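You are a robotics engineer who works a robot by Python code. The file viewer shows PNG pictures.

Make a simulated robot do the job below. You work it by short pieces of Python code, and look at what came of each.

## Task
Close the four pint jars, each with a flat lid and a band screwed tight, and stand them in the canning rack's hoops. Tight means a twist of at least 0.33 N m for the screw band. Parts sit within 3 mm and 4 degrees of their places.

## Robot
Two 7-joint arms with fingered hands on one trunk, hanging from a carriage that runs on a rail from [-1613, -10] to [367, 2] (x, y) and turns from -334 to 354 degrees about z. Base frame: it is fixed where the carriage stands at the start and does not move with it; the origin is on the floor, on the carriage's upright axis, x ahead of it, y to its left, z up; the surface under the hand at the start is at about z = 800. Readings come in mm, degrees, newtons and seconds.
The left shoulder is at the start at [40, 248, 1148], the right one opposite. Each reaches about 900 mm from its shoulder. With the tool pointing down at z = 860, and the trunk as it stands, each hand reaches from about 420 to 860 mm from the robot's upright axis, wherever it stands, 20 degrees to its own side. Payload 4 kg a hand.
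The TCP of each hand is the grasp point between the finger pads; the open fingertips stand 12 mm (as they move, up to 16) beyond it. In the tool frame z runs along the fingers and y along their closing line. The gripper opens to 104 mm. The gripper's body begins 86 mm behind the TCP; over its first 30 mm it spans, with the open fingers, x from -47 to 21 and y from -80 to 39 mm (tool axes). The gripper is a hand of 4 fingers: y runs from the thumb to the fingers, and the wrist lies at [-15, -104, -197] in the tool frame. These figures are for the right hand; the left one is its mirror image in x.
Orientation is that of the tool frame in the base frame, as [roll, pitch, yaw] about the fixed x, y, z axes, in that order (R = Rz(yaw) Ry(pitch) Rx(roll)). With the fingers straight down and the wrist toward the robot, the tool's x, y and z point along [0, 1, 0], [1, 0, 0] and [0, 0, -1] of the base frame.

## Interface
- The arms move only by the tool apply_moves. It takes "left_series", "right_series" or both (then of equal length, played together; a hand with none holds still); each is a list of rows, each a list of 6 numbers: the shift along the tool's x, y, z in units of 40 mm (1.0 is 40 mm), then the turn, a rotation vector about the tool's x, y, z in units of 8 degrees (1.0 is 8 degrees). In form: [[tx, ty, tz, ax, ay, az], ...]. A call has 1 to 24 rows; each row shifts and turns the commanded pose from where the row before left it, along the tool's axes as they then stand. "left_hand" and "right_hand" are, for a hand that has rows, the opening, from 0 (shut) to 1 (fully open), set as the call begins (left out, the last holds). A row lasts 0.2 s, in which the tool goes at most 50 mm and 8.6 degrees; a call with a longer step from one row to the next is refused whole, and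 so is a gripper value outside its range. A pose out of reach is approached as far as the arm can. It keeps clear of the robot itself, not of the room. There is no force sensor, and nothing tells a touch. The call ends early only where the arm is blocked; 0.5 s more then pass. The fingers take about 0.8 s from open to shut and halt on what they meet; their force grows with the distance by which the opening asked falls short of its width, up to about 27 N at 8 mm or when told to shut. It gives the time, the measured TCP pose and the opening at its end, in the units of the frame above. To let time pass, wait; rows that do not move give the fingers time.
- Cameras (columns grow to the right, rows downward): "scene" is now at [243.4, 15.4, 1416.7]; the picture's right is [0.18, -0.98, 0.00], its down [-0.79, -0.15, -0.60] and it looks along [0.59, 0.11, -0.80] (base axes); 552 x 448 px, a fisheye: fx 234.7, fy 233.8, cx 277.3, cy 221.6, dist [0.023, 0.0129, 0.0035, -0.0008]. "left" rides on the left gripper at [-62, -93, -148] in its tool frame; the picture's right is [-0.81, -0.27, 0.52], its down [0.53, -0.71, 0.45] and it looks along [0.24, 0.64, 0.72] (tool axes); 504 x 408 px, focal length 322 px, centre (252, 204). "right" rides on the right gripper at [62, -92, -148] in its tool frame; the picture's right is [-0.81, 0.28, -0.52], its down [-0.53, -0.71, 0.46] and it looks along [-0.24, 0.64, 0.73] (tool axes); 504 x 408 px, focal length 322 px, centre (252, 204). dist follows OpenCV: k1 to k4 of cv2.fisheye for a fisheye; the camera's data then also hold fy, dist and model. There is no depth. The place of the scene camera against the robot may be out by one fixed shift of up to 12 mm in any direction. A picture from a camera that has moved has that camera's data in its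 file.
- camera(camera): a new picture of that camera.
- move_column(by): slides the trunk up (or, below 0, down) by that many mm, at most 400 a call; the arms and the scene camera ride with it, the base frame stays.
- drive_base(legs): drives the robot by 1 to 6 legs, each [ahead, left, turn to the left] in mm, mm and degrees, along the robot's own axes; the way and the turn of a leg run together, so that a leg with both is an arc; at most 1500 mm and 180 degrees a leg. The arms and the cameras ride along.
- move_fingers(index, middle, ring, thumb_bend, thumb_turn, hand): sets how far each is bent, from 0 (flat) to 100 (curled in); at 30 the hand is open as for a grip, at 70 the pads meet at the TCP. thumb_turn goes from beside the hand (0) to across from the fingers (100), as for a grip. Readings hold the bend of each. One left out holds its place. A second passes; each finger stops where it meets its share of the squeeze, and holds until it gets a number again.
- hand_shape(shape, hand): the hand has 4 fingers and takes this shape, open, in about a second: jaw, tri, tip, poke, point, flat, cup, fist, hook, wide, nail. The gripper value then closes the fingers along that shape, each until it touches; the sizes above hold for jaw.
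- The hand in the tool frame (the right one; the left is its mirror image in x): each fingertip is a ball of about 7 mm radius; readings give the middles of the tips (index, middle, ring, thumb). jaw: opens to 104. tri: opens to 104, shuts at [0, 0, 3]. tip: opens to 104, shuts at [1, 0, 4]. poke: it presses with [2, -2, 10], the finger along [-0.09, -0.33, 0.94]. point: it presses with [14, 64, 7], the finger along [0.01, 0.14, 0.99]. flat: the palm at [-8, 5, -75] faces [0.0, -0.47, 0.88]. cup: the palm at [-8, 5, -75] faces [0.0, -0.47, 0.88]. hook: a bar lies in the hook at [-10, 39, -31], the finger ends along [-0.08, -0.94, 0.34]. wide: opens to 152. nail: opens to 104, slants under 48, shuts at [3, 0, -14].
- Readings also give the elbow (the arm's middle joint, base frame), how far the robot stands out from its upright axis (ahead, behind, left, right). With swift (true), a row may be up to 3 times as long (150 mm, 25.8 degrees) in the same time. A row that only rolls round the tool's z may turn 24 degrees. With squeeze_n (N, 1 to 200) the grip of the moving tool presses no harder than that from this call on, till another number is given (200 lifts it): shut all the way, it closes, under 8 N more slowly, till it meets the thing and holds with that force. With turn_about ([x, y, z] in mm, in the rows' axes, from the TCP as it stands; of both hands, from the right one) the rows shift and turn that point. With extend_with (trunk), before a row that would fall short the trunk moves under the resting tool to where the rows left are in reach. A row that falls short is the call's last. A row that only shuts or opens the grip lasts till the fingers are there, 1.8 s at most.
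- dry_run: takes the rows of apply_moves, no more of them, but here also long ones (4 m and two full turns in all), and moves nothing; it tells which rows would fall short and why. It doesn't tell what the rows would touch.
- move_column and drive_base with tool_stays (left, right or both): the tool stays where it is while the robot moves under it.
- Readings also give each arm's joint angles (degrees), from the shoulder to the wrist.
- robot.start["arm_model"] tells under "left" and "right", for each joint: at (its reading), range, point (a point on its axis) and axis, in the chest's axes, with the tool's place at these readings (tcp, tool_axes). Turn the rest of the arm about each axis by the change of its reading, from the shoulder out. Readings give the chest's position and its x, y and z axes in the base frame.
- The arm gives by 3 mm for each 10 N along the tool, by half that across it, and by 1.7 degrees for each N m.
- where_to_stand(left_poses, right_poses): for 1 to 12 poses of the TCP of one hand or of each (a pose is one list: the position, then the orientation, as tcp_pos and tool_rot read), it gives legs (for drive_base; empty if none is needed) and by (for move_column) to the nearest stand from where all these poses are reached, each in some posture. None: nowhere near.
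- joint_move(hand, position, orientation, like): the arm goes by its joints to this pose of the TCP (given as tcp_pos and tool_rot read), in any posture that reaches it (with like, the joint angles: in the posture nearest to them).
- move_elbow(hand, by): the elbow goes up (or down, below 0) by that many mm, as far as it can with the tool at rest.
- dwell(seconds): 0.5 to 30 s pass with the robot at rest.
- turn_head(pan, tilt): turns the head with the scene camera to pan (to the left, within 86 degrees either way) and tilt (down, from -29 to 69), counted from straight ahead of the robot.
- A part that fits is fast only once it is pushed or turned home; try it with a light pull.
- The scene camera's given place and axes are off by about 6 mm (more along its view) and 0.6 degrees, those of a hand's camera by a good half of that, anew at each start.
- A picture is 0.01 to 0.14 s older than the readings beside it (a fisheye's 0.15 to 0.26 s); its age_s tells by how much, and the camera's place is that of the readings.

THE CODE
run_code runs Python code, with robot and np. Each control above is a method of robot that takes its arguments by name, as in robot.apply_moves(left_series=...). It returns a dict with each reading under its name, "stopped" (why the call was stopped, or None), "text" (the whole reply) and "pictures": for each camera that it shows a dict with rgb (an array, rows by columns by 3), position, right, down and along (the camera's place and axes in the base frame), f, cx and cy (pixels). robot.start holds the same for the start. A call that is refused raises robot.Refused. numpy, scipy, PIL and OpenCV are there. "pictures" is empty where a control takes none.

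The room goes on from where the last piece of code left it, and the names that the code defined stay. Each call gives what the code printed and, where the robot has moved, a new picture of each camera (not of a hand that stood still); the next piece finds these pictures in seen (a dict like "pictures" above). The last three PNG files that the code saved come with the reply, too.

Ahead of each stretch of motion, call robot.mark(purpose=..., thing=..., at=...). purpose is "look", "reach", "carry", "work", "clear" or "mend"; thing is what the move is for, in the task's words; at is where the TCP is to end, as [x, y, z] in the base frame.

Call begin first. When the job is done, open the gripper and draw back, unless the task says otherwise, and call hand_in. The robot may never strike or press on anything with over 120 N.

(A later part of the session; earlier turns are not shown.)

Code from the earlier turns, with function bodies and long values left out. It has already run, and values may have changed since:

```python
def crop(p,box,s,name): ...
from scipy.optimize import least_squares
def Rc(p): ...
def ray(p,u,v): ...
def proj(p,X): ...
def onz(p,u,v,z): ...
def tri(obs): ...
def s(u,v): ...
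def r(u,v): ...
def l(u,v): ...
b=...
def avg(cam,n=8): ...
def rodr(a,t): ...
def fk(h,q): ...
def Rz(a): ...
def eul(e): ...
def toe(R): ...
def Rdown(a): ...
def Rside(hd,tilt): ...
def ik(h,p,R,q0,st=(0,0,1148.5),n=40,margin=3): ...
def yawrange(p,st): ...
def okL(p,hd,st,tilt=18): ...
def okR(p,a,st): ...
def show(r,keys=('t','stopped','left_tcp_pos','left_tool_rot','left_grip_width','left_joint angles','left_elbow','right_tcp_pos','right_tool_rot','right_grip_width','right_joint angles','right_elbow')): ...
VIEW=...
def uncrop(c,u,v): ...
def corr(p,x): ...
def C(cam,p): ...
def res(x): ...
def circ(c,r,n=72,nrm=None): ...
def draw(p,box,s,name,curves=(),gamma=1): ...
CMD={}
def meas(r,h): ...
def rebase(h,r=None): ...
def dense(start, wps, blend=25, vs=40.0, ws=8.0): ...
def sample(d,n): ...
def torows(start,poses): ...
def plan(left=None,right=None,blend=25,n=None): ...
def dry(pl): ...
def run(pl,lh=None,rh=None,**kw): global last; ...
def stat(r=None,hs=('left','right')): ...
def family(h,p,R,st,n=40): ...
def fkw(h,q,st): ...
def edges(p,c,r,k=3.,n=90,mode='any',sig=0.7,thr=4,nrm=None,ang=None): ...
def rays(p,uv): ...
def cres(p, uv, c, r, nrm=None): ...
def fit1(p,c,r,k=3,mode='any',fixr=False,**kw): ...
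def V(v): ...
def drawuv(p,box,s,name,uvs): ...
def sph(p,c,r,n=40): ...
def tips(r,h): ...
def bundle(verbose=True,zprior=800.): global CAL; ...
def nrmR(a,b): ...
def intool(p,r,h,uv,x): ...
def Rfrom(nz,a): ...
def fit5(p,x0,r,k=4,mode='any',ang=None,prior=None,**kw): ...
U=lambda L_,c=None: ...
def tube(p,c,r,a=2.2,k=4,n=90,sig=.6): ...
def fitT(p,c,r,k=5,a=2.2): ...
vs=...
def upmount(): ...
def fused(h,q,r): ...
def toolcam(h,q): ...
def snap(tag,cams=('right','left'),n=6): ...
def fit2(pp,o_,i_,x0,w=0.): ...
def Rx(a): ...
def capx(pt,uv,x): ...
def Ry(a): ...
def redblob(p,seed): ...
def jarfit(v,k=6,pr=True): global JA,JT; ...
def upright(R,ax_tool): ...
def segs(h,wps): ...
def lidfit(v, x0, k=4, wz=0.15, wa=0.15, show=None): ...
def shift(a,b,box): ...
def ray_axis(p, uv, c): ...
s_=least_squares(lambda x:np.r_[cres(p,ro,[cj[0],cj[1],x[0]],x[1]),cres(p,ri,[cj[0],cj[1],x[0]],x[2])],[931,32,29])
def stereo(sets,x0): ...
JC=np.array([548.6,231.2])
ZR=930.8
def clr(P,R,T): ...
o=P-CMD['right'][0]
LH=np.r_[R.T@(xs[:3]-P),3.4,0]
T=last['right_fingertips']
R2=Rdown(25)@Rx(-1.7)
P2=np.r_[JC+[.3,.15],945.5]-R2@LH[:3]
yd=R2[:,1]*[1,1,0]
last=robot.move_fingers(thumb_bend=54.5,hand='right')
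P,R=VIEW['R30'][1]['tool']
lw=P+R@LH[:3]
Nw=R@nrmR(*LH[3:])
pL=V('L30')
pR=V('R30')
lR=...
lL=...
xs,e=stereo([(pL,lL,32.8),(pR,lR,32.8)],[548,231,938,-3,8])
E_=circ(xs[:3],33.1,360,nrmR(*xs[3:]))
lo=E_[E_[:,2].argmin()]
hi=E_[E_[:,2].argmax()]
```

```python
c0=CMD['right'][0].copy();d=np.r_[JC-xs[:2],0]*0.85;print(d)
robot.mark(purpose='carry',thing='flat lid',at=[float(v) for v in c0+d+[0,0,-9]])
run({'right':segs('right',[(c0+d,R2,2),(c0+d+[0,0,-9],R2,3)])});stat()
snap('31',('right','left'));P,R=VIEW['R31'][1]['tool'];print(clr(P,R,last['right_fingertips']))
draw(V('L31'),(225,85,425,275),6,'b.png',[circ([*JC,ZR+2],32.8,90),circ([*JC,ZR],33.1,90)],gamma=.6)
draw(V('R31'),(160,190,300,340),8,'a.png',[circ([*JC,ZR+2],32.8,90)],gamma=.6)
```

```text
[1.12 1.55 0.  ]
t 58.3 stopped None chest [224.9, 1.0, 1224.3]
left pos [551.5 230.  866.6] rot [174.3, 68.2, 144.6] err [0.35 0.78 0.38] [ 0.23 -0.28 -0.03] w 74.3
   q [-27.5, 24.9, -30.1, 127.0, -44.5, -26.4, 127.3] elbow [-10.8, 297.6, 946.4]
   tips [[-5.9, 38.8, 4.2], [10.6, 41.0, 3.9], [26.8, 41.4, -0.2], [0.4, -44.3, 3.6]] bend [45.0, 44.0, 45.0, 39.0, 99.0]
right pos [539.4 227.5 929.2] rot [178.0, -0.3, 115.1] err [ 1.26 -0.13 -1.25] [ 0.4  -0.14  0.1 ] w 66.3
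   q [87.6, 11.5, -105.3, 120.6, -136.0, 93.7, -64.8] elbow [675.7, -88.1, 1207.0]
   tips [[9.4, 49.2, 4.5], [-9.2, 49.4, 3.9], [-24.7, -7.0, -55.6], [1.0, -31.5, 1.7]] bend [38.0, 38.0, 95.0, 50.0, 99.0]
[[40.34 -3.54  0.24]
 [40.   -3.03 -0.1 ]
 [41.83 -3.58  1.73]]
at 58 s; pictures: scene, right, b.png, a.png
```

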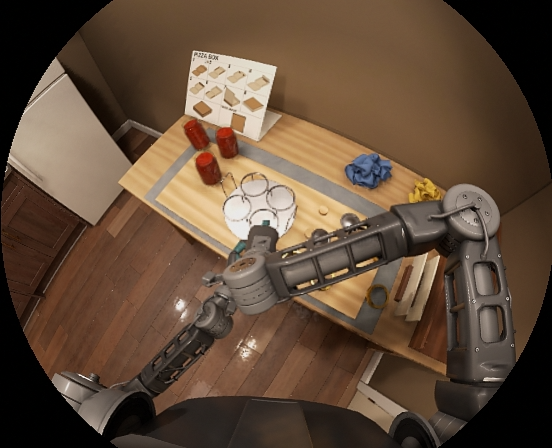

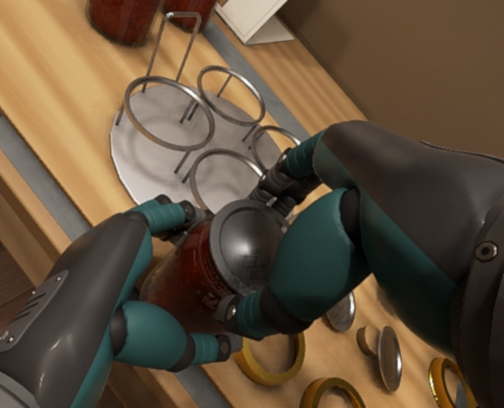

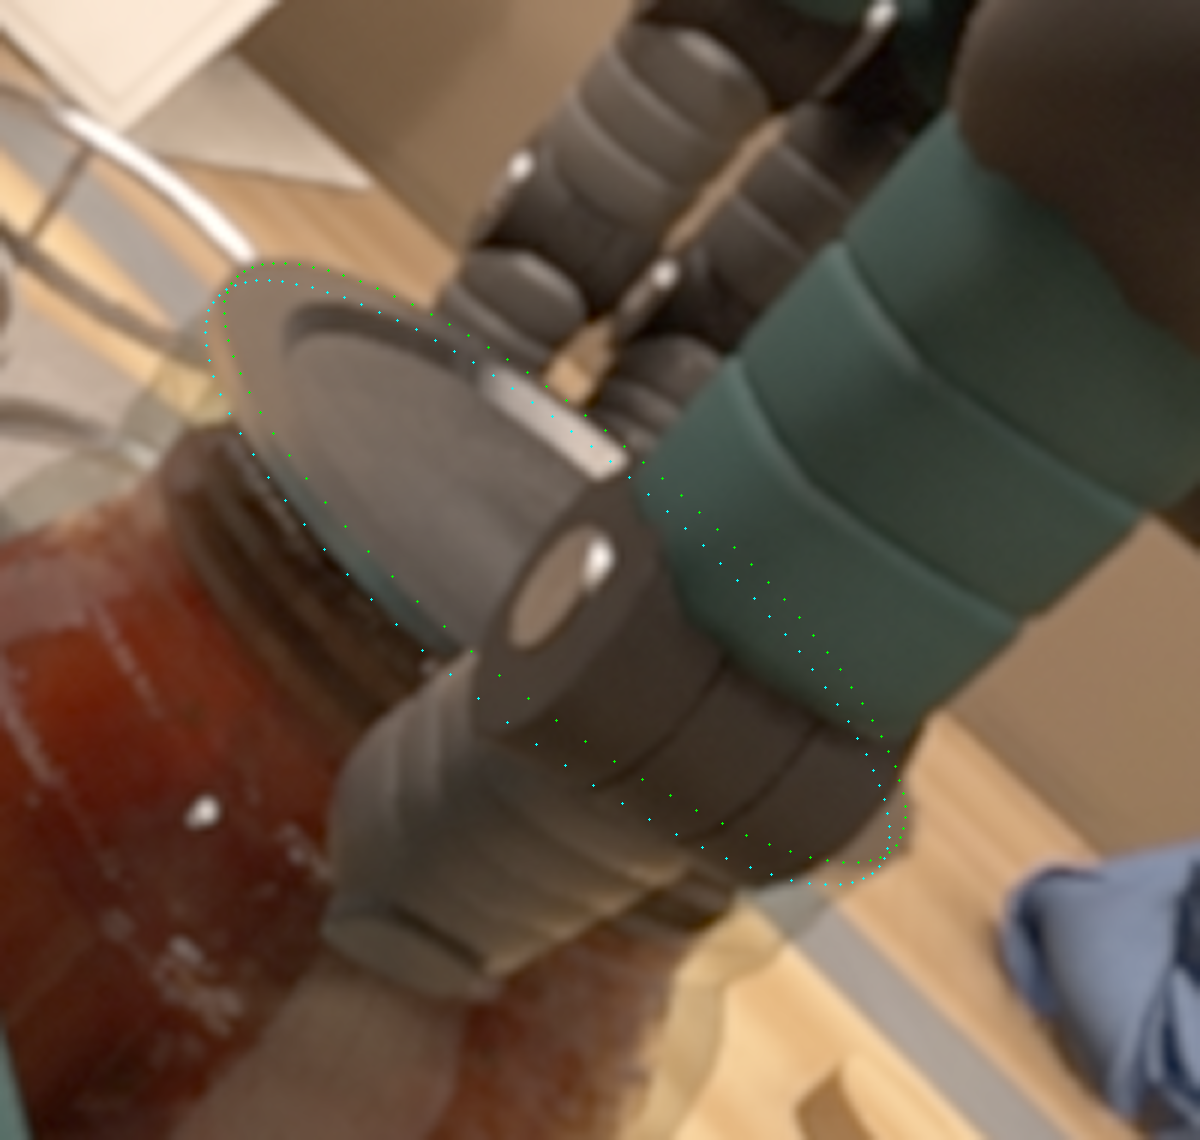

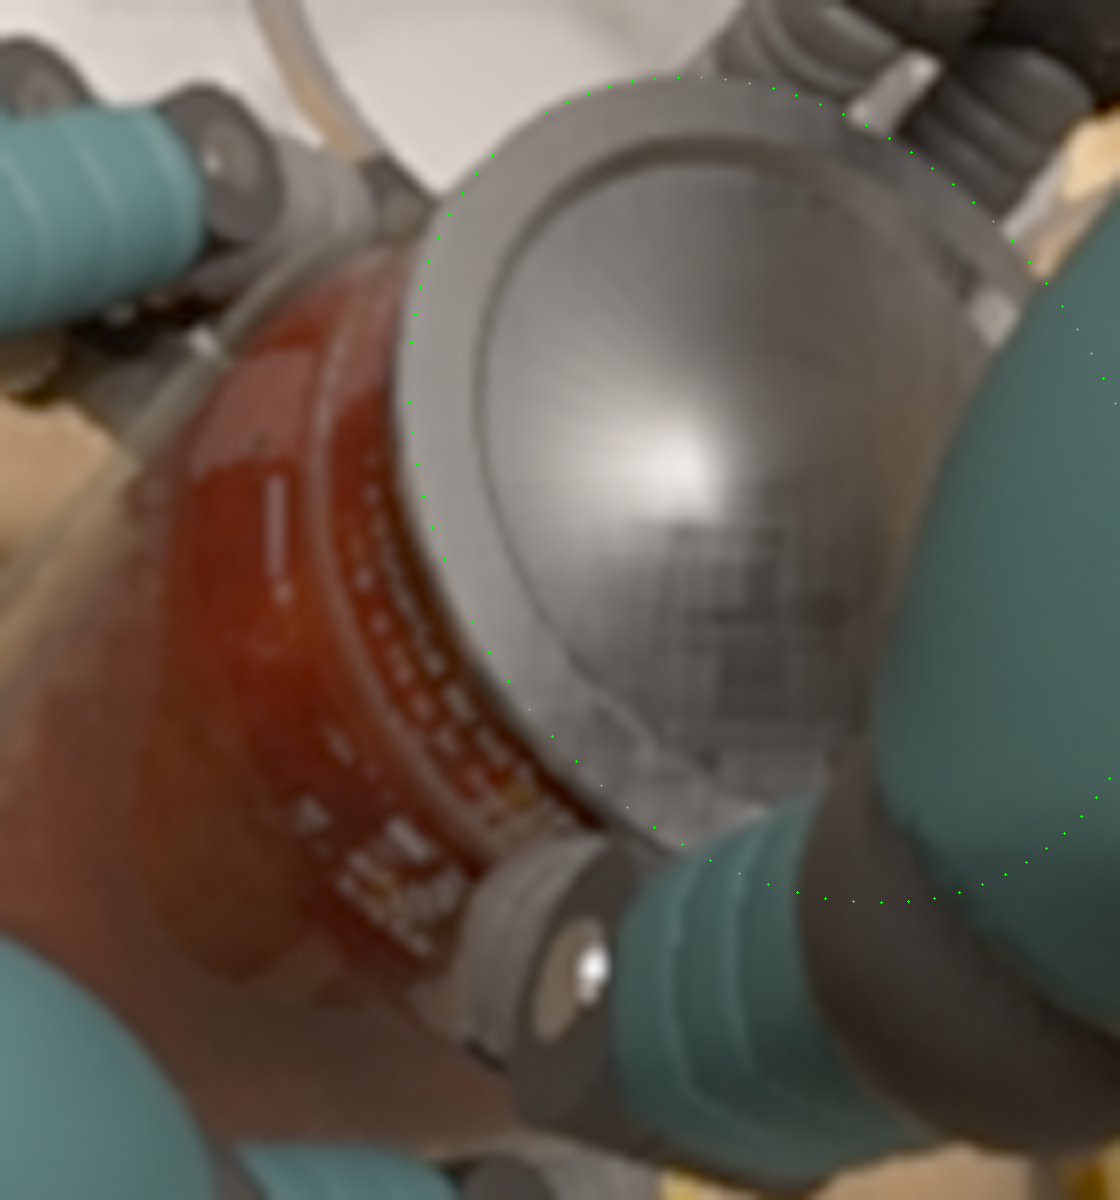

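```python
BE={}
for v in 'R7 R9 R12 R13 R15 R16 R3 R4 R28 R29 R31'.split():
    c,r_,uv,e=fit1(V(v),[588,155,826.5],36.3,5,mode='bright',thr=6) if v in('R7','R9','R12','R13','R15','R16') else fit1(V(v),[588,155,826.5],36.3,4)
    c2,r2,uv2,e2=fit1(V(v),[588,155,826.5],29,5,mode='dark',thr=6) if v in('R7','R9','R12','R13','R15','R16') else fit1(V(v),[588,155,826.5],29,4)
    print(v,c,round(r_,1),len(uv),'|',c2,round(r2,1),len(uv2));BE[v]=(uv,uv2)
vs=['R7','R9','R12','R13','R15','R16']
s_=least_squares(lambda x:np.concatenate([np.r_[cres(V(v),BE[v][0],x[:3],x[3]),cres(V(v),BE[v][1],x[:3],x[4])] for v in vs if len(BE[v][0])>3 and len(BE[v][1])>3]),[588,155,826,36.3,29],loss='cauchy',f_scale=.7);print(s_.x,np.median(np.abs(s_.fun)))
b=s_.x
draw(V('L27'),(240,305,380,408),8,'a.png',[circ(b[:3],b[3]),circ(b[:3],b[4]),circ([b[0],b[1],811],b[3])],gamma=.7)
draw(V('R29'),(215,310,400,408),7,'b.png',[circ(b[:3],b[3]),circ(b[:3],b[4]),circ([b[0],b[1],811],b[3])],gamma=.7)
draw(V('R12'),(0,315,160,408),7,'c.png',[circ(b[:3],b[3]),circ(b[:3],b[4])],gamma=.9)
```

```text
R7 [587.39 153.56 826.5 ] 35.9 33 | [587.77 153.52 826.5 ] 28.3 35
R9 [588.63 153.14 826.5 ] 35.9 34 | [588.95 153.11 826.5 ] 28.3 37
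R12 [588.2 152.6 826.5] 35.8 37 | [588.16 152.53 826.5 ] 28.5 40
R13 [588.57 152.66 826.5 ] 35.4 16 | [588.  155.  826.5] 29 8
R15 [588.76 152.34 826.5 ] 35.7 18 | [588.  155.  826.5] 29 6
Traceback (most recent call last):
  File "code70", line 4, in <module>
    c,r_,uv,e=fit1(V(v),[588,155,826.5],36.3,5,mode='bright',thr=6) if v in('R7','R9','R12','R13','R15','R16') else fit1(V(v),[588,155,826.5],36.3,4)
                   ~^^^
  File "code14", line 54, in V
    def V(v): return C(*VIEW[v])
                        ~~~~^^^
KeyError: 'R16'
at 58 s; pictures: none, as the robot has not moved
```

```python
for v in ['R8','R10','R11']:
    c,r_,uv,e=fit1(V(v),[588,153,826.5],35.9,3,mode='bright',thr=6);c2,r2,uv2,e2=fit1(V(v),[588,153,826.5],28.3,3,mode='dark',thr=6);BE[v]=(uv,uv2)
vs=['R7','R8','R9','R10','R11','R12','R13','R15']
s_=least_squares(lambda x:np.concatenate([np.r_[cres(V(v),BE[v][0],x[:3],x[3]),cres(V(v),BE[v][1],x[:3],x[4]) if len(BE[v][1])>12 else []] for v in vs]),[588,153,826,35.9,28.3],loss='cauchy',f_scale=.7);print(s_.x,np.median(np.abs(s_.fun)))
b=np.array([588.2,153,826.5,35.8,28.3])
draw(V('L27'),(240,305,380,408),8,'a.png',[circ(b[:3],b[3]),circ(b[:3],b[4]),circ([b[0],b[1],811],b[3])],gamma=.7)
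draw(V('R29'),(215,310,400,408),7,'b.png',[circ(b[:3],b[3]),circ(b[:3],b[4]),circ([b[0],b[1],811],b[3])],gamma=.7)
```

```text
[588.57 152.42 829.89  35.1   27.84] 0.4432061846610252
at 58 s; pictures: a.png, b.png
```

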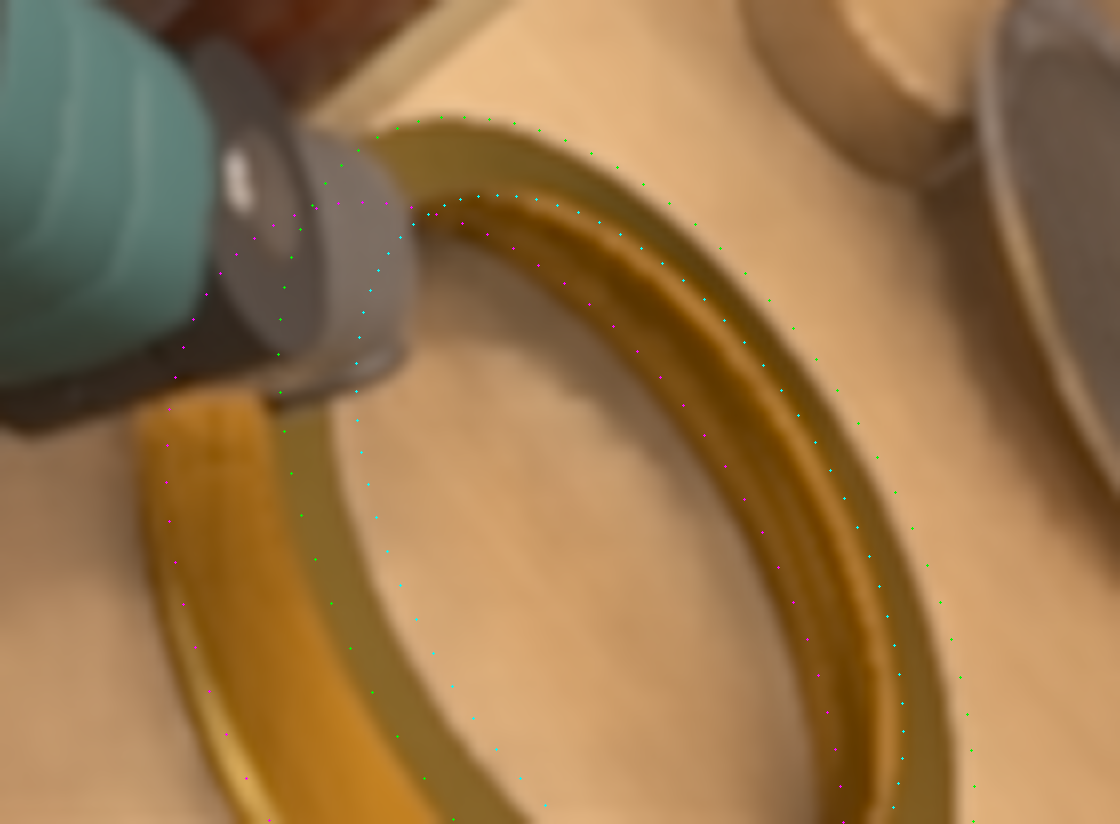

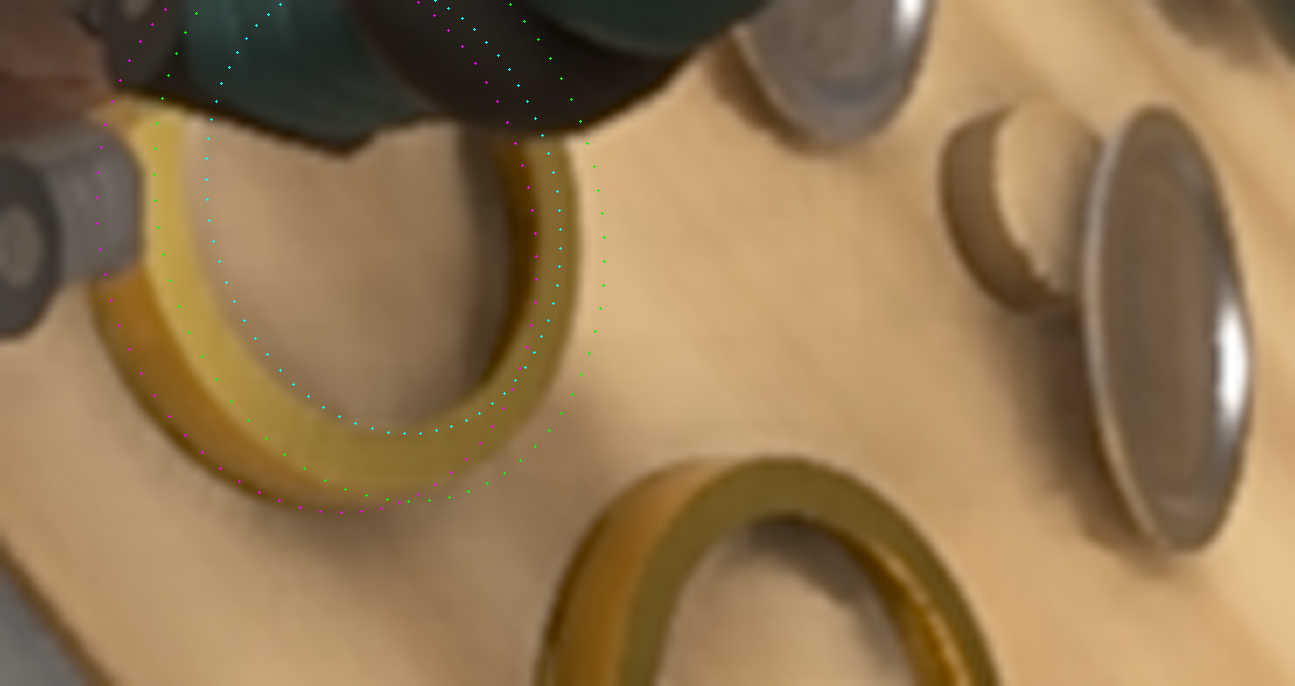

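```python
c1=(240,305,8);c2=(215,310,7)
sets=[('L27',U([(440,118),(520,130),(620,180),(720,260),(820,380),(900,530),(945,680),(955,790),(272,440),(290,550),(340,670),(430,810)],c1),U([(500,193),(600,225),(700,300),(800,430),(870,580),(898,720),(332,440),(360,570),(430,705),(520,815)],c1),U([(140,480),(160,620),(220,780)],c1)),
('R29',U([(578,240),(560,340),(510,430),(430,485),(350,490),(260,445),(190,370),(150,280)],c2),U([(538,240),(520,330),(480,395),(420,432),(350,430),(270,385),(215,305),(186,200)],c2),U([(95,310),(150,410),(230,485),(320,513)],c2))]
def f(x):
    o=[]
    for v,a,b_,c_ in sets: o+=[cres(V(v),a,x[:3],x[3]),cres(V(v),b_,x[:3],x[4]),cres(V(v),c_,[x[0],x[1],x[5]],x[3]+.7)]
    for v in ('R7','R9','R12'): o+=[.3*cres(V(v),BE[v][0][::3],x[:3],x[3]),.3*cres(V(v),BE[v][1][::3],x[:3],x[4])]
    return np.concatenate(o)
s_=least_squares(f,[588,153,824,35.9,28.3,811],loss='soft_l1');print(s_.x,np.sqrt(np.mean(s_.fun**2)))
B1=s_.x.copy()
A_=28;Rb=Rdown(A_)@Rx(-1.0);pb=np.r_[B1[:2],823.5];c0=CMD['right'][0].copy();o=np.array([.8,0,-.7])
pl=plan(right=[(c0+[-4,-2,24],R2,3),((572,180,950),Rb),(pb-o+[2,-2,75],Rb),(pb-o+[0,0,32],Rb,2)],blend=25);print(dry(pl));print(np.array([q[0] for q in pl['right']]).round())
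```

```text
[588.05 153.82 824.94  35.89  28.87 809.51] 0.721455927010465
every row is in reach
right fingertips at the last pose, as now bent (base frame): [[627.0, 185.0, 852.0], [635.0, 169.0, 852.0], [593.0, 128.0, 910.0], [559.0, 140.0, 853.0]]
[[536. 227. 942.]
 [538. 222. 953.]
 [562. 192. 951.]
 [580. 166. 925.]
 [589. 153. 893.]
 [588. 153. 873.]
 [587. 154. 856.]]
at 58 s; pictures: scene
```

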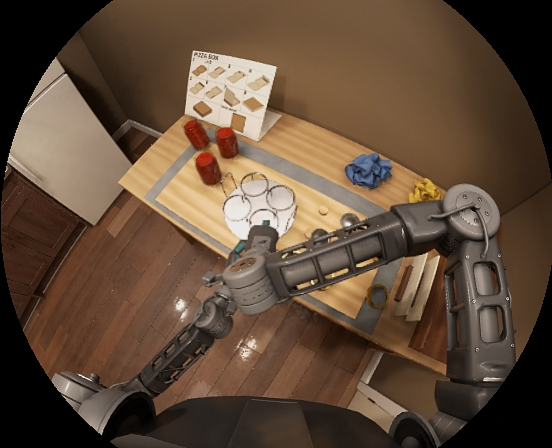

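```python
robot.mark(purpose='clear',thing='flat lid',at=[538,226,953])
run({'right':segs('right',[(c0+[1.5,.7,0],R2,1)])},rh=0.92)
robot.mark(purpose='reach',thing='screw band',at=[float(v) for v in pb])
pl=plan(right=[(c0+[0,0,26],R2,3),((574,176,952),Rb),(pb-o+[2,-2,75],Rb),(pb-o+[0,0,32],Rb,2)],blend=20)
run(pl);stat()
snap('32',('right','left'));P,R=VIEW['R32'][1]['tool']
draw(V('L32'),(225,85,425,275),6,'b.png',[circ([*JC,ZR+2],32.8,90),circ([*JC,ZR],33.1,90)],gamma=.6)
draw(V('R32'),(150,180,330,390),6,'a.png',[circ(B1[:3],35.9,90),circ(B1[:3],28.8,90)],gamma=.7)
```

```text
t 60.8 stopped None chest [224.9, 1.0, 1224.4]
left pos [551.5 230.2 866.6] rot [174.3, 68.2, 144.6] err [0.35 0.98 0.38] [ 0.23 -0.28 -0.03] w 74.3
   q [-27.5, 24.9, -30.1, 127.0, -44.5, -26.4, 127.3] elbow [-10.8, 297.6, 946.4]
   tips [[-5.9, 38.8, 4.2], [10.6, 41.0, 3.9], [26.8, 41.4, -0.2], [0.4, -44.3, 3.6]] bend [45.0, 44.0, 45.0, 39.0, 99.0]
right pos [587.8 155.5 855.1] rot [179.0, -0.2, 117.9] err [ 0.55  1.68 -1.1 ] [ 0.18  0.09 -0.1 ] w 93.4
   q [83.8, 26.7, -116.2, 125.7, -149.7, 82.3, -67.6] elbow [695.5, -174.1, 1178.7]
   tips [[8.8, 54.9, 4.1], [-9.2, 55.1, 3.9], [-24.7, -7.0, -55.6], [-0.1, -55.6, 2.7]] bend [33.0, 33.0, 95.0, 34.0, 98.0]
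at 61 s; pictures: scene, right, b.png, a.png
```

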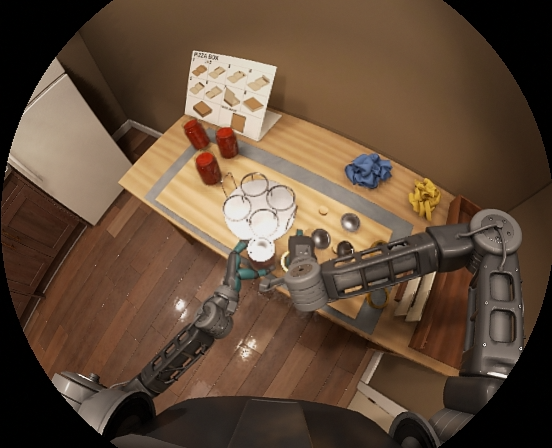

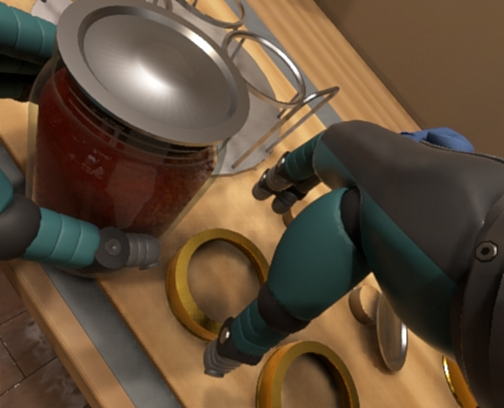

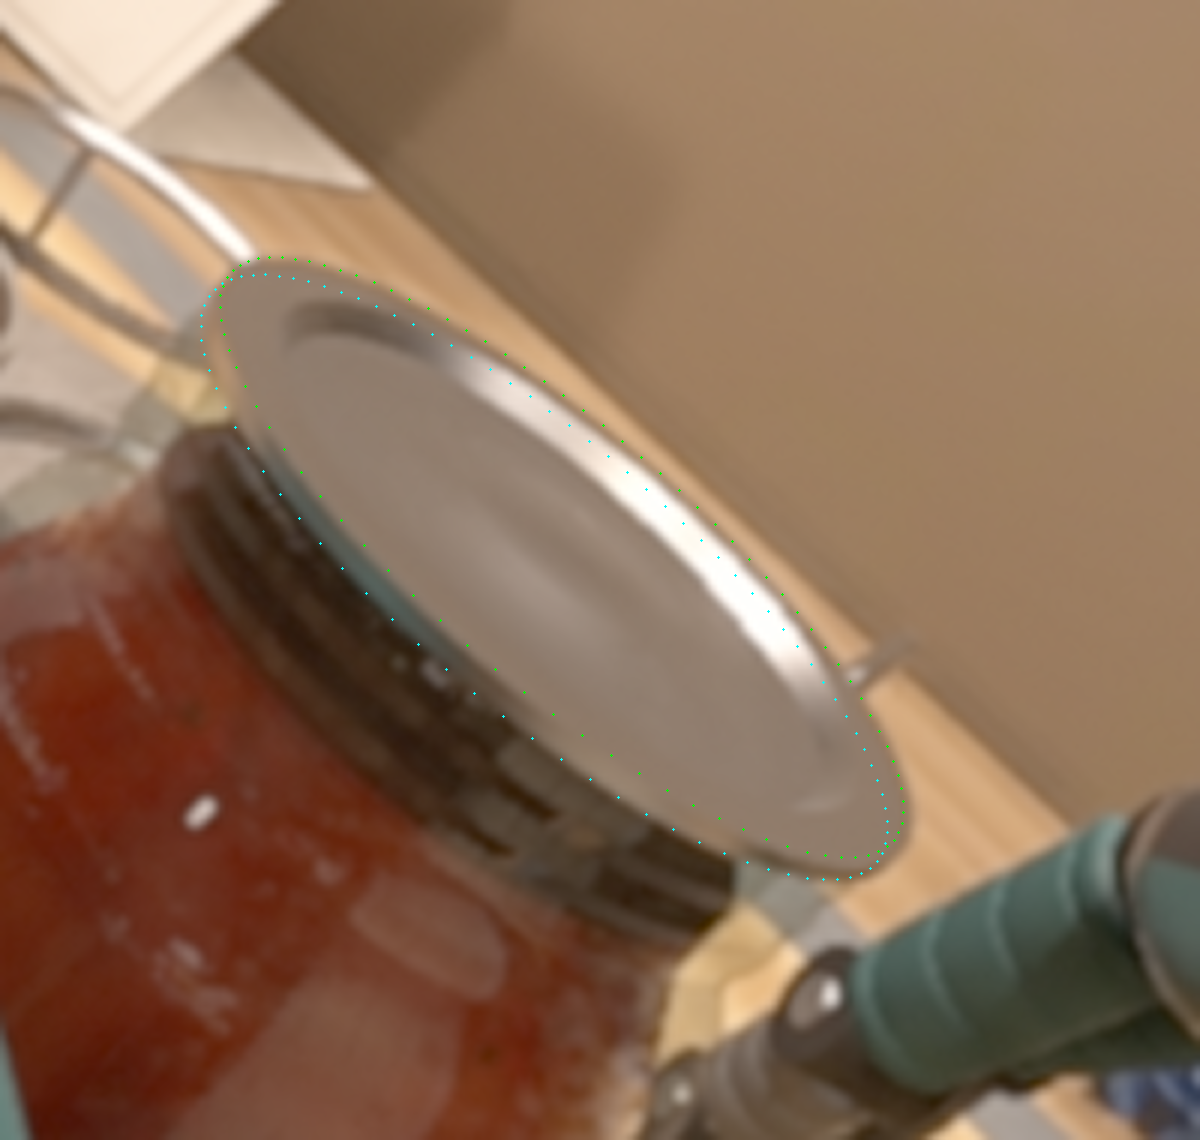

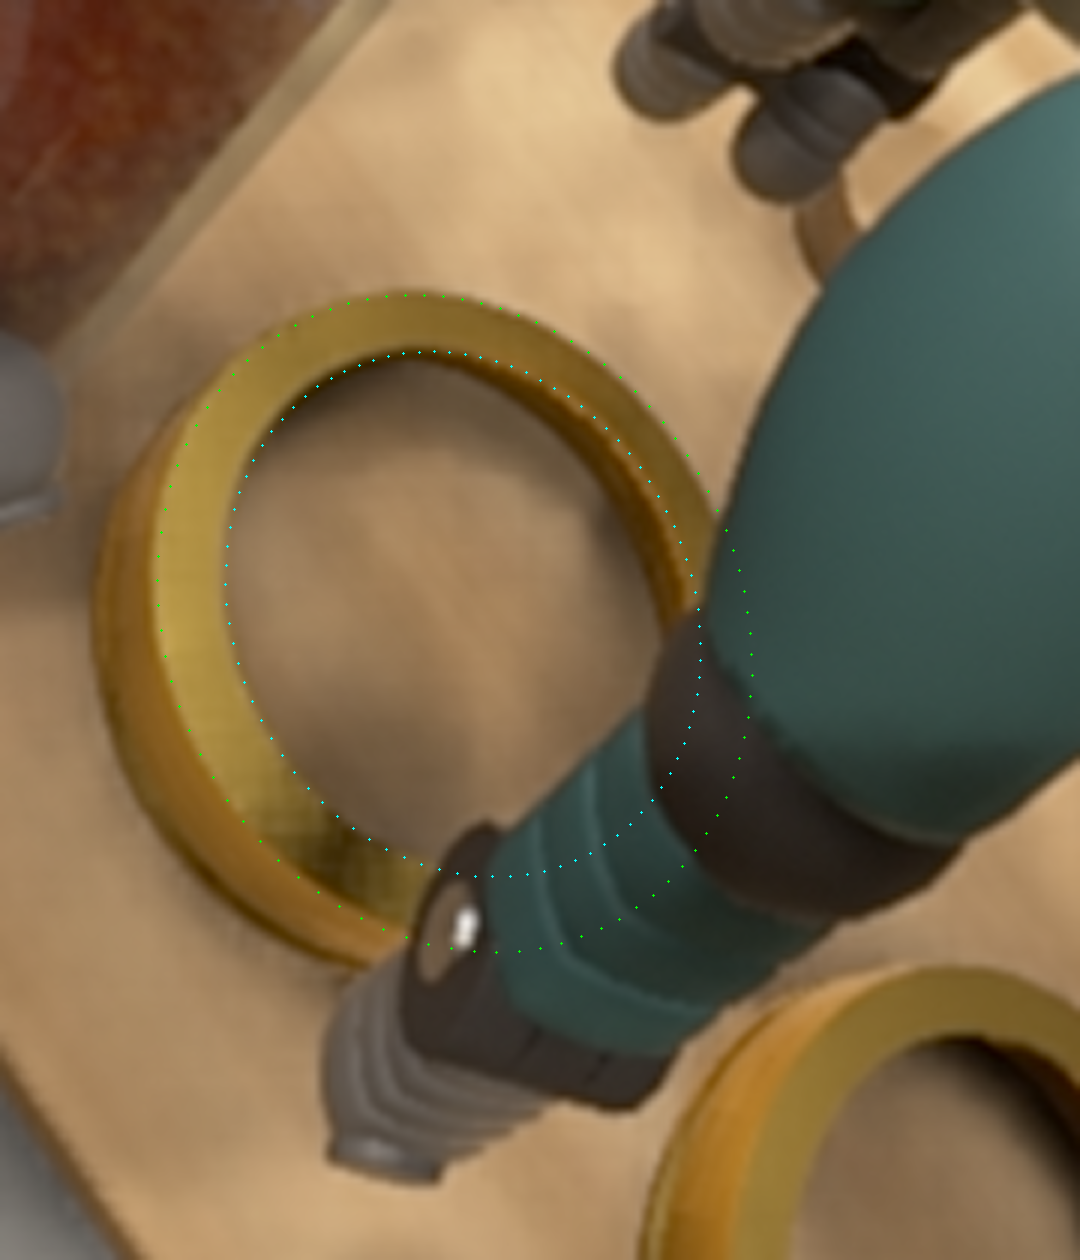

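```python
def bandfit(p,x0,k=4,wz=.3,wa=.3,ang=None,pr=True):
    x=np.array(x0,float)
    for kk in (k,2,1.2):
        N=nrmR(*x[3:]);uo=edges(p,x[:3],35.9,kk,nrm=N,thr=3,ang=ang);ui=edges(p,x[:3],28.8,kk,nrm=N,thr=3,ang=ang)
        f=lambda y:np.r_[cres(p,uo,y[:3],35.9,nrmR(*y[3:])),cres(p,ui,y[:3],28.8,nrmR(*y[3:])),wz*(y[2]-x0[2]),wa*(y[3:]-np.array(x0)[3:])]
        s_=least_squares(f,x,loss='cauchy',f_scale=.3);x=s_.x
    if pr:print('band',x,'inliers',(np.abs(s_.fun[:-3])<.6).sum(),'of',len(uo)+len(ui))
    return x
xb=bandfit(V('R32'),[*B1[:3],0,0],wz=.01,wa=1)
for v in ('L32','R32'):
    x_,uv,e=fit5(V(v),[*JC,ZR+2,0,0],32.8,3,prior=.3);print(v,'lid on jar',x_,len(uv),e)
P,R=VIEW['R32'][1]['tool'];o=(P-CMD['right'][0])*.7
pb=np.r_[xb[:2]+(xb[2]-825)*np.array([.53,-0.1]),823.6];pb=pb-Rb@np.array([-.2,0,0]);print(pb,o)
run({'right':segs('right',[(pb-o+[0,0,16],Rb,1),(pb-o,Rb,2)])},rh=0.85)
run({'right':[CMD['right']]},rh=0,squeeze_n=10);stat(hs=('right',))
snap('33',('right',));P,R=VIEW['R33'][1]['tool'];pt=toolcam('right',VIEW['R33'][1])
BH=bandfit(pt,[*(R.T@(np.r_[pb[:2],825]-P)),1,0],ang=[(280,110)])
draw(pt,(180,160,330,370),6,'a.png',[circ(BH[:3],35.9,72,nrmR(*BH[3:])),circ(BH[:3],28.8,72,nrmR(*BH[3:]))],gamma=.6)
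```

```text
band [588.64 154.76 823.62   0.08   0.07] inliers 98 of 124
L32 lid on jar [546.19 230.25 933.46  -0.05  -0.  ] 58 0.1783691752586187
R32 lid on jar [547.74 230.33 933.78  -0.04   0.23] 66 0.17433633781624272
[587.81 155.07 823.6 ] [ 0.49  0.75 -0.4 ]
t 63.8 stopped None chest [225.0, 1.0, 1224.4]
right pos [586.9 155.3 824.9] rot [179.0, -0.2, 117.9] err [-0.42  0.98  0.9 ] [ 0.18  0.09 -0.1 ] w 82.4
   q [80.8, 25.4, -118.6, 122.4, -153.5, 80.6, -66.1] elbow [690.9, -167.4, 1161.0]
   tips [[8.5, 49.0, 5.6], [-8.5, 34.4, 4.0], [-25.0, -6.4, -57.5], [0.8, -48.1, 4.0]] bend [35.0, 49.0, 96.0, 36.0, 98.0]
band [ 0.95  2.36 -0.57  1.6   1.5 ] inliers 27 of 33
at 64 s; pictures: scene, right, a.png
```

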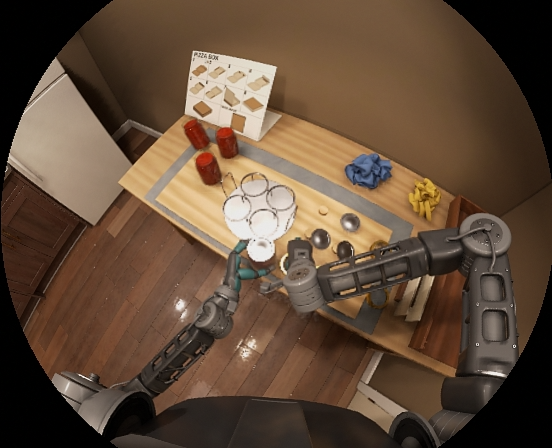

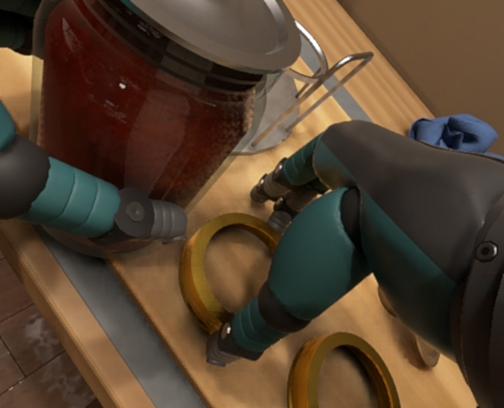

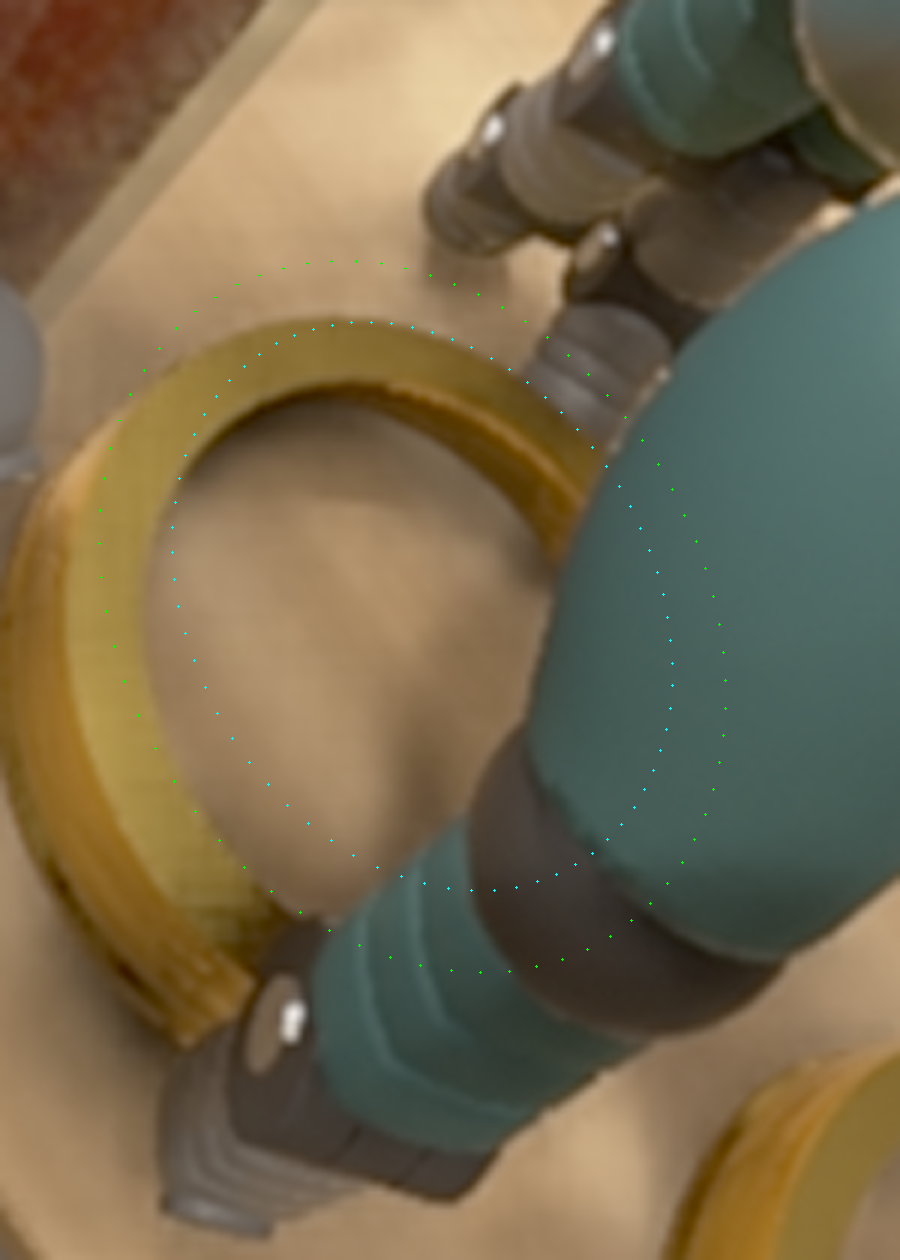

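```python
import inspect
snap('34',('right','left','scene'))
print([k for k in VIEW.keys()][-8:])
from PIL import Image
for k in ['R34','L34']:
    p=V(k)
    Image.fromarray(p['rgb'].astype('uint8')).resize((1008,816),Image.LANCZOS).save(f'/tmp/{k}.png')
import dis
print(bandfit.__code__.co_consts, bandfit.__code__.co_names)
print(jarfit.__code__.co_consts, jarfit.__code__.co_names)
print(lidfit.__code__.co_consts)
```

```text
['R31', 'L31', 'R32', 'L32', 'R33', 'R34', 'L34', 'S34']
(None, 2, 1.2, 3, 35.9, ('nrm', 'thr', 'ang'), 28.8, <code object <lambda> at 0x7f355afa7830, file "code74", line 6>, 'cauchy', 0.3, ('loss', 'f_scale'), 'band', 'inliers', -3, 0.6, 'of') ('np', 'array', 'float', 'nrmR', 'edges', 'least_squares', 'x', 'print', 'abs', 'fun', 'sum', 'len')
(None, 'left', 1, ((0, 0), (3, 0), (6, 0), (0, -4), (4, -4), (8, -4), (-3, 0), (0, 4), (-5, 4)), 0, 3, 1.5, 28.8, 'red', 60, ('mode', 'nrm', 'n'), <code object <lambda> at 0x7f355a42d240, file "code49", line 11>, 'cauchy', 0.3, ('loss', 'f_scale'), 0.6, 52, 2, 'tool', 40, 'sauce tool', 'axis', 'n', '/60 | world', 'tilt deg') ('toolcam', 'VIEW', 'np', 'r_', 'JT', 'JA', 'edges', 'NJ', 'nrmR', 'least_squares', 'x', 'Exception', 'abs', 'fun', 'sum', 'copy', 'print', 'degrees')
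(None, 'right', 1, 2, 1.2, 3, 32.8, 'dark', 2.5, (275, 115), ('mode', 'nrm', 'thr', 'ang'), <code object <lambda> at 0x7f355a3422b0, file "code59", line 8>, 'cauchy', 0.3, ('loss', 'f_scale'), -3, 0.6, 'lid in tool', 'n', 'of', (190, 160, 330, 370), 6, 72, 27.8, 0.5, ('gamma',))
at 64 s; pictures: R34.png, L34.png
```

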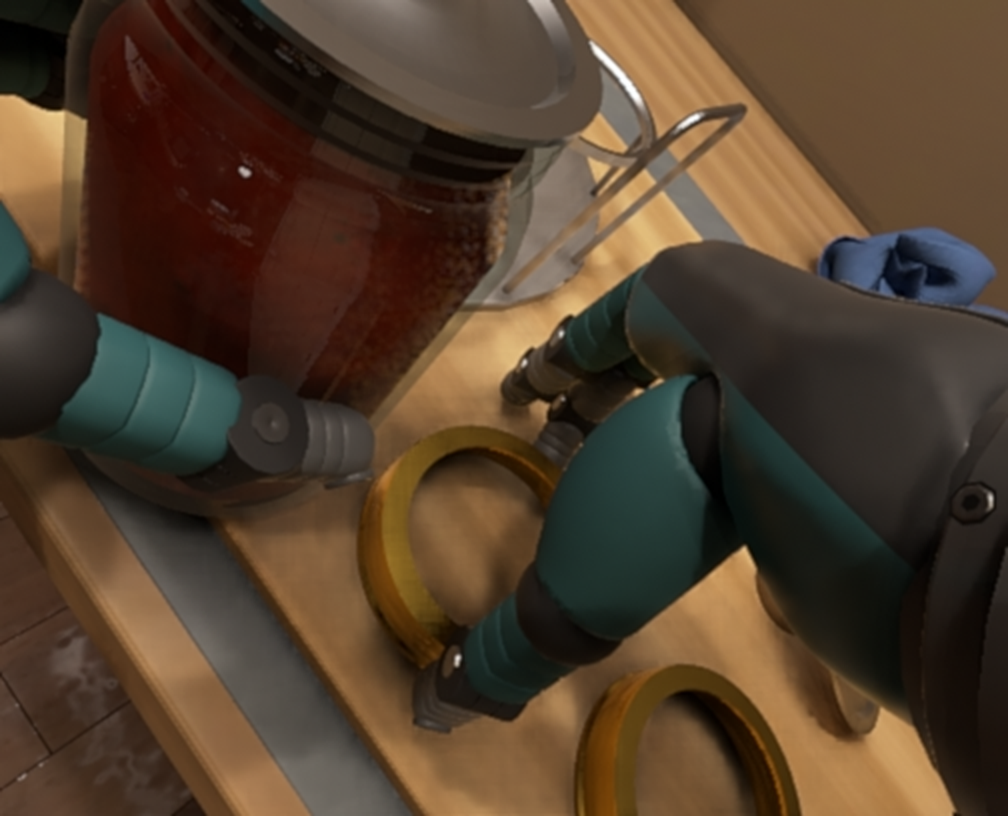

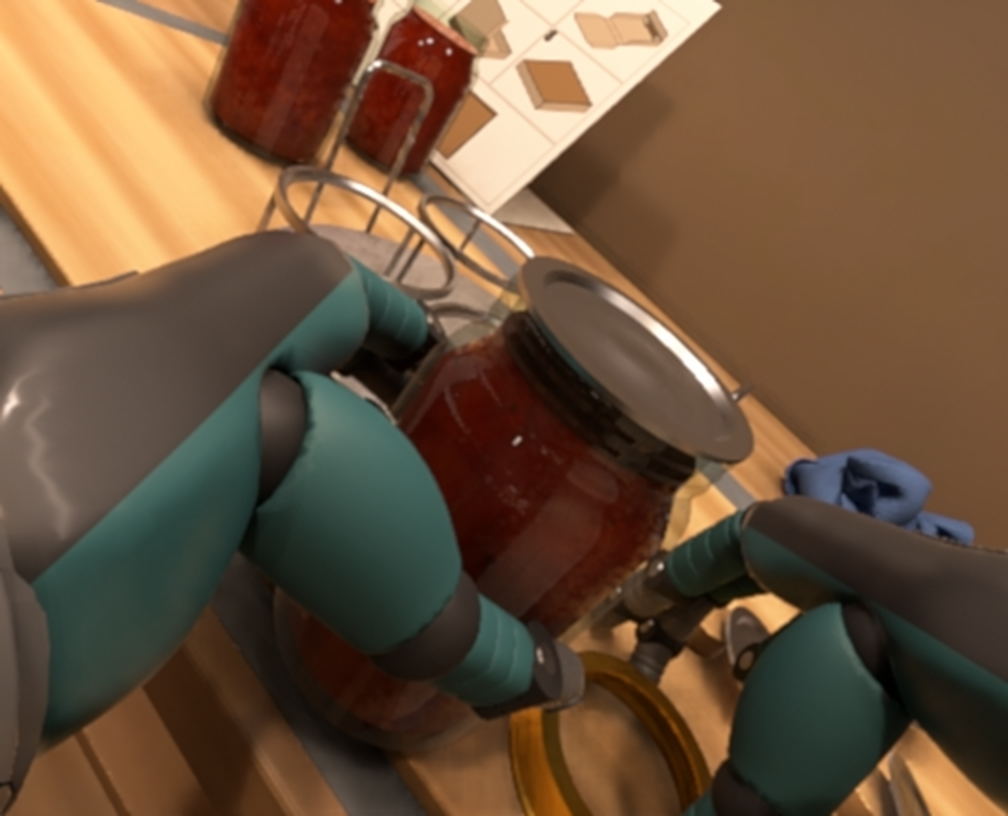

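```python
P,R=VIEW['R34'][1]['tool']
print(P,toe(R))
for k in ['R34','L34']:
    p=V(k)
    for d in [(0,-6),(-2,-6),(2,-6),(-4,-5)]:
        c0=P+R@np.array([d[0],d[1],0]); c0[2]=825
        x=bandfit(p,np.r_[c0,0,0],k=3)
        print(k,d,np.round(R.T@(np.array(x[:3])-P),1))
p=V('R34')
draw(p,(160,180,330,370),6,'/tmp/a.png',[circ(x[:3],35.9),circ(x[:3],28.8)])
Image.fromarray(VIEW['S34'][1]['rgb'].astype('uint8')).resize((1104,896),Image.LANCZOS).save('/tmp/s.png')
```

```text
[586.96 154.9  824.59] [178.97  -0.21 117.91]
band [581.9  153.03 824.84   0.35   2.08] inliers 77 of 89
R34 (0, -6) [ 0.7 -5.3 -0.3]
band [582.56 153.02 824.87  -0.54  -0.08] inliers 82 of 86
R34 (-2, -6) [ 0.4 -4.8 -0.4]
band [582.51 153.01 824.91  -0.45  -0.04] inliers 80 of 86
R34 (2, -6) [ 0.4 -4.8 -0.4]
band [594.51 152.57 806.25  10.74  -7.81] inliers 38 of 58
R34 (-4, -5) [-5.7  5.3 18.4]
band [589.91 151.17 818.78   0.6   -1.83] inliers 64 of 84
L34 (0, -6) [-4.7  0.8  5.8]
band [582.93 151.83 823.92   0.57   1.47] inliers 65 of 74
L34 (-2, -6) [-0.8 -5.   0.6]
band [583.07 151.82 823.8    0.56   1.44] inliers 65 of 74
L34 (2, -6) [-0.9 -4.9  0.7]
band [575.57 152.07 830.73   2.18   1.24] inliers 47 of 59
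L34 (-4, -5) [  2.9 -11.3  -6.3]
at 64 s; pictures: a.png, s.png
```

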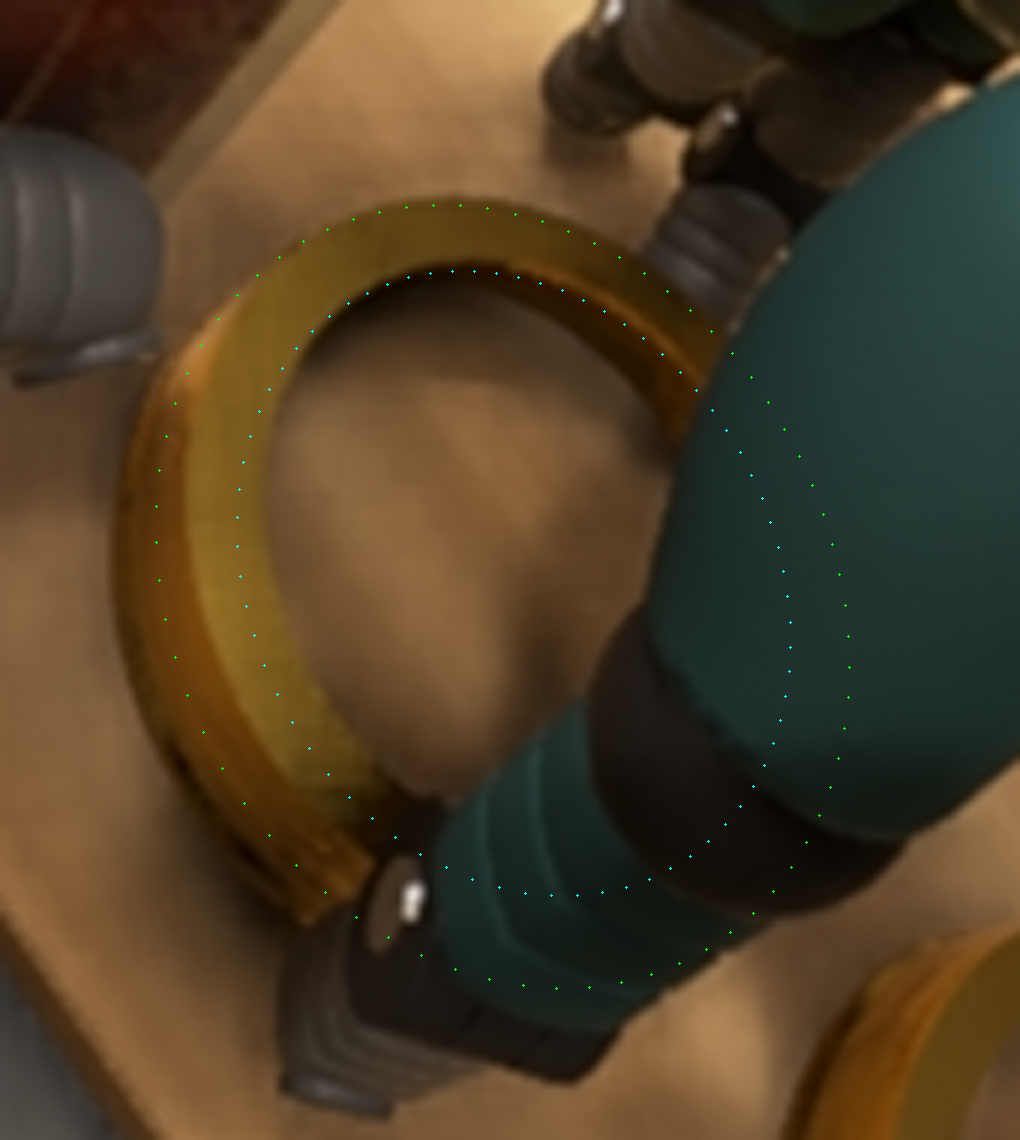

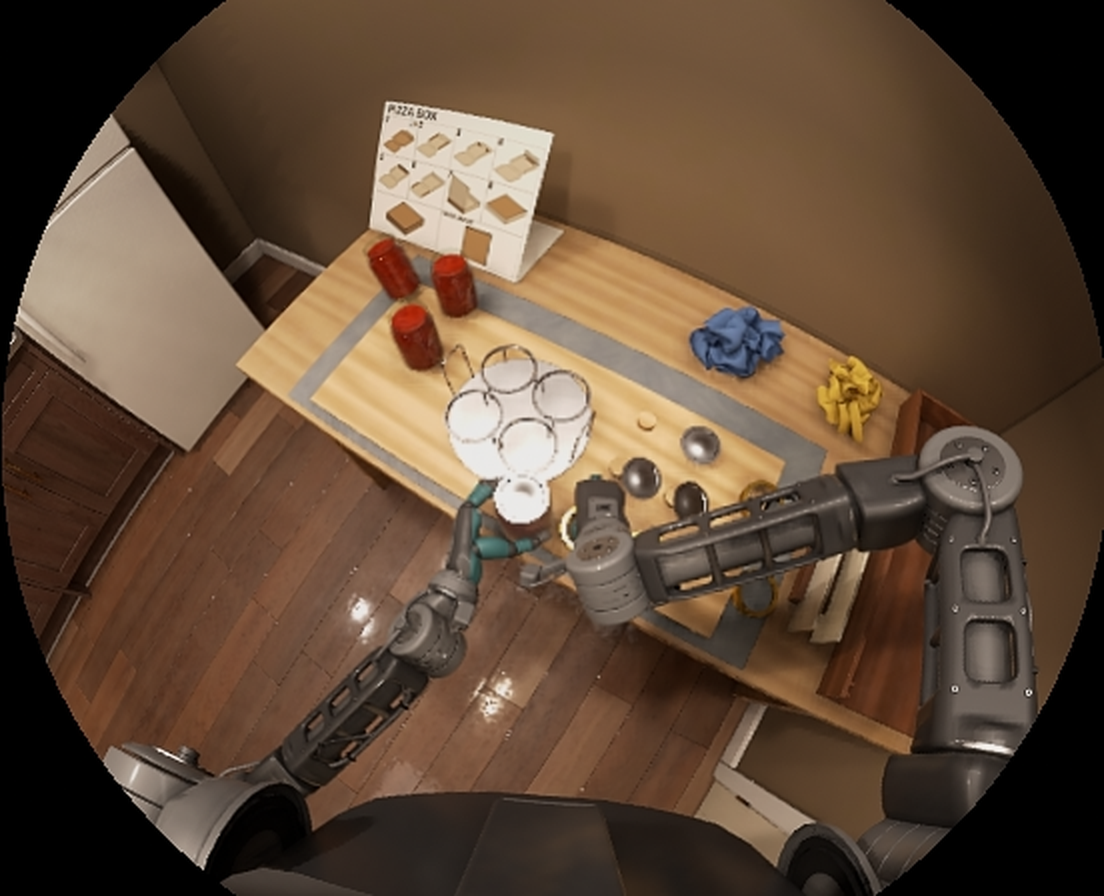

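```python
print(CMD['right'][0],toe(CMD['right'][1]))
Rb=Rdown(28)@Rx(-0.5)
tgt=np.array([582.6,152.7,826.3])
pb=tgt-np.array([0.8,0.3,-0.7])
robot.mark(purpose='mend',thing='screw band 1',at=tgt.tolist())
c0=CMD['right'][0].copy()
pl={'right':segs('right',[(c0+np.array([0,0,2.0]),CMD['right'][1],2),(pb,Rb,2)])}
r=run(pl,rh=0.92)
stat(hs=('right',))
snap('35',('right',))
P,R=VIEW['R35'][1]['tool']
x=bandfit(V('R35'),np.r_[582.5,153,824.8,0,0],k=3)
print(np.round(R.T@(np.array(x[:3])-P),1))
```

```text
[587.32 154.32 824.  ] [179.   0. 118.]
t 65.7 stopped None chest [225.0, 1.0, 1224.3]
right pos [581.7 151.3 827.4] rot [179.5, -0.2, 118.0] err [-0.1 -1.1  0.4] [0.18 0.09 0.  ] w 95.8
   q [81.0, 25.4, -118.4, 123.4, -152.8, 81.3, -66.0] elbow [689.9, -166.2, 1162.8]
   tips [[8.9, 54.1, 3.9], [-9.6, 55.4, 3.4], [-24.7, -6.0, -56.0], [0.0, -55.6, 3.4]] bend [33.0, 33.0, 95.0, 33.0, 98.0]
band [582.83 153.91 824.92  -0.16   0.11] inliers 85 of 96
[0.8 2.1 2.7]
at 66 s; pictures: scene, right
```

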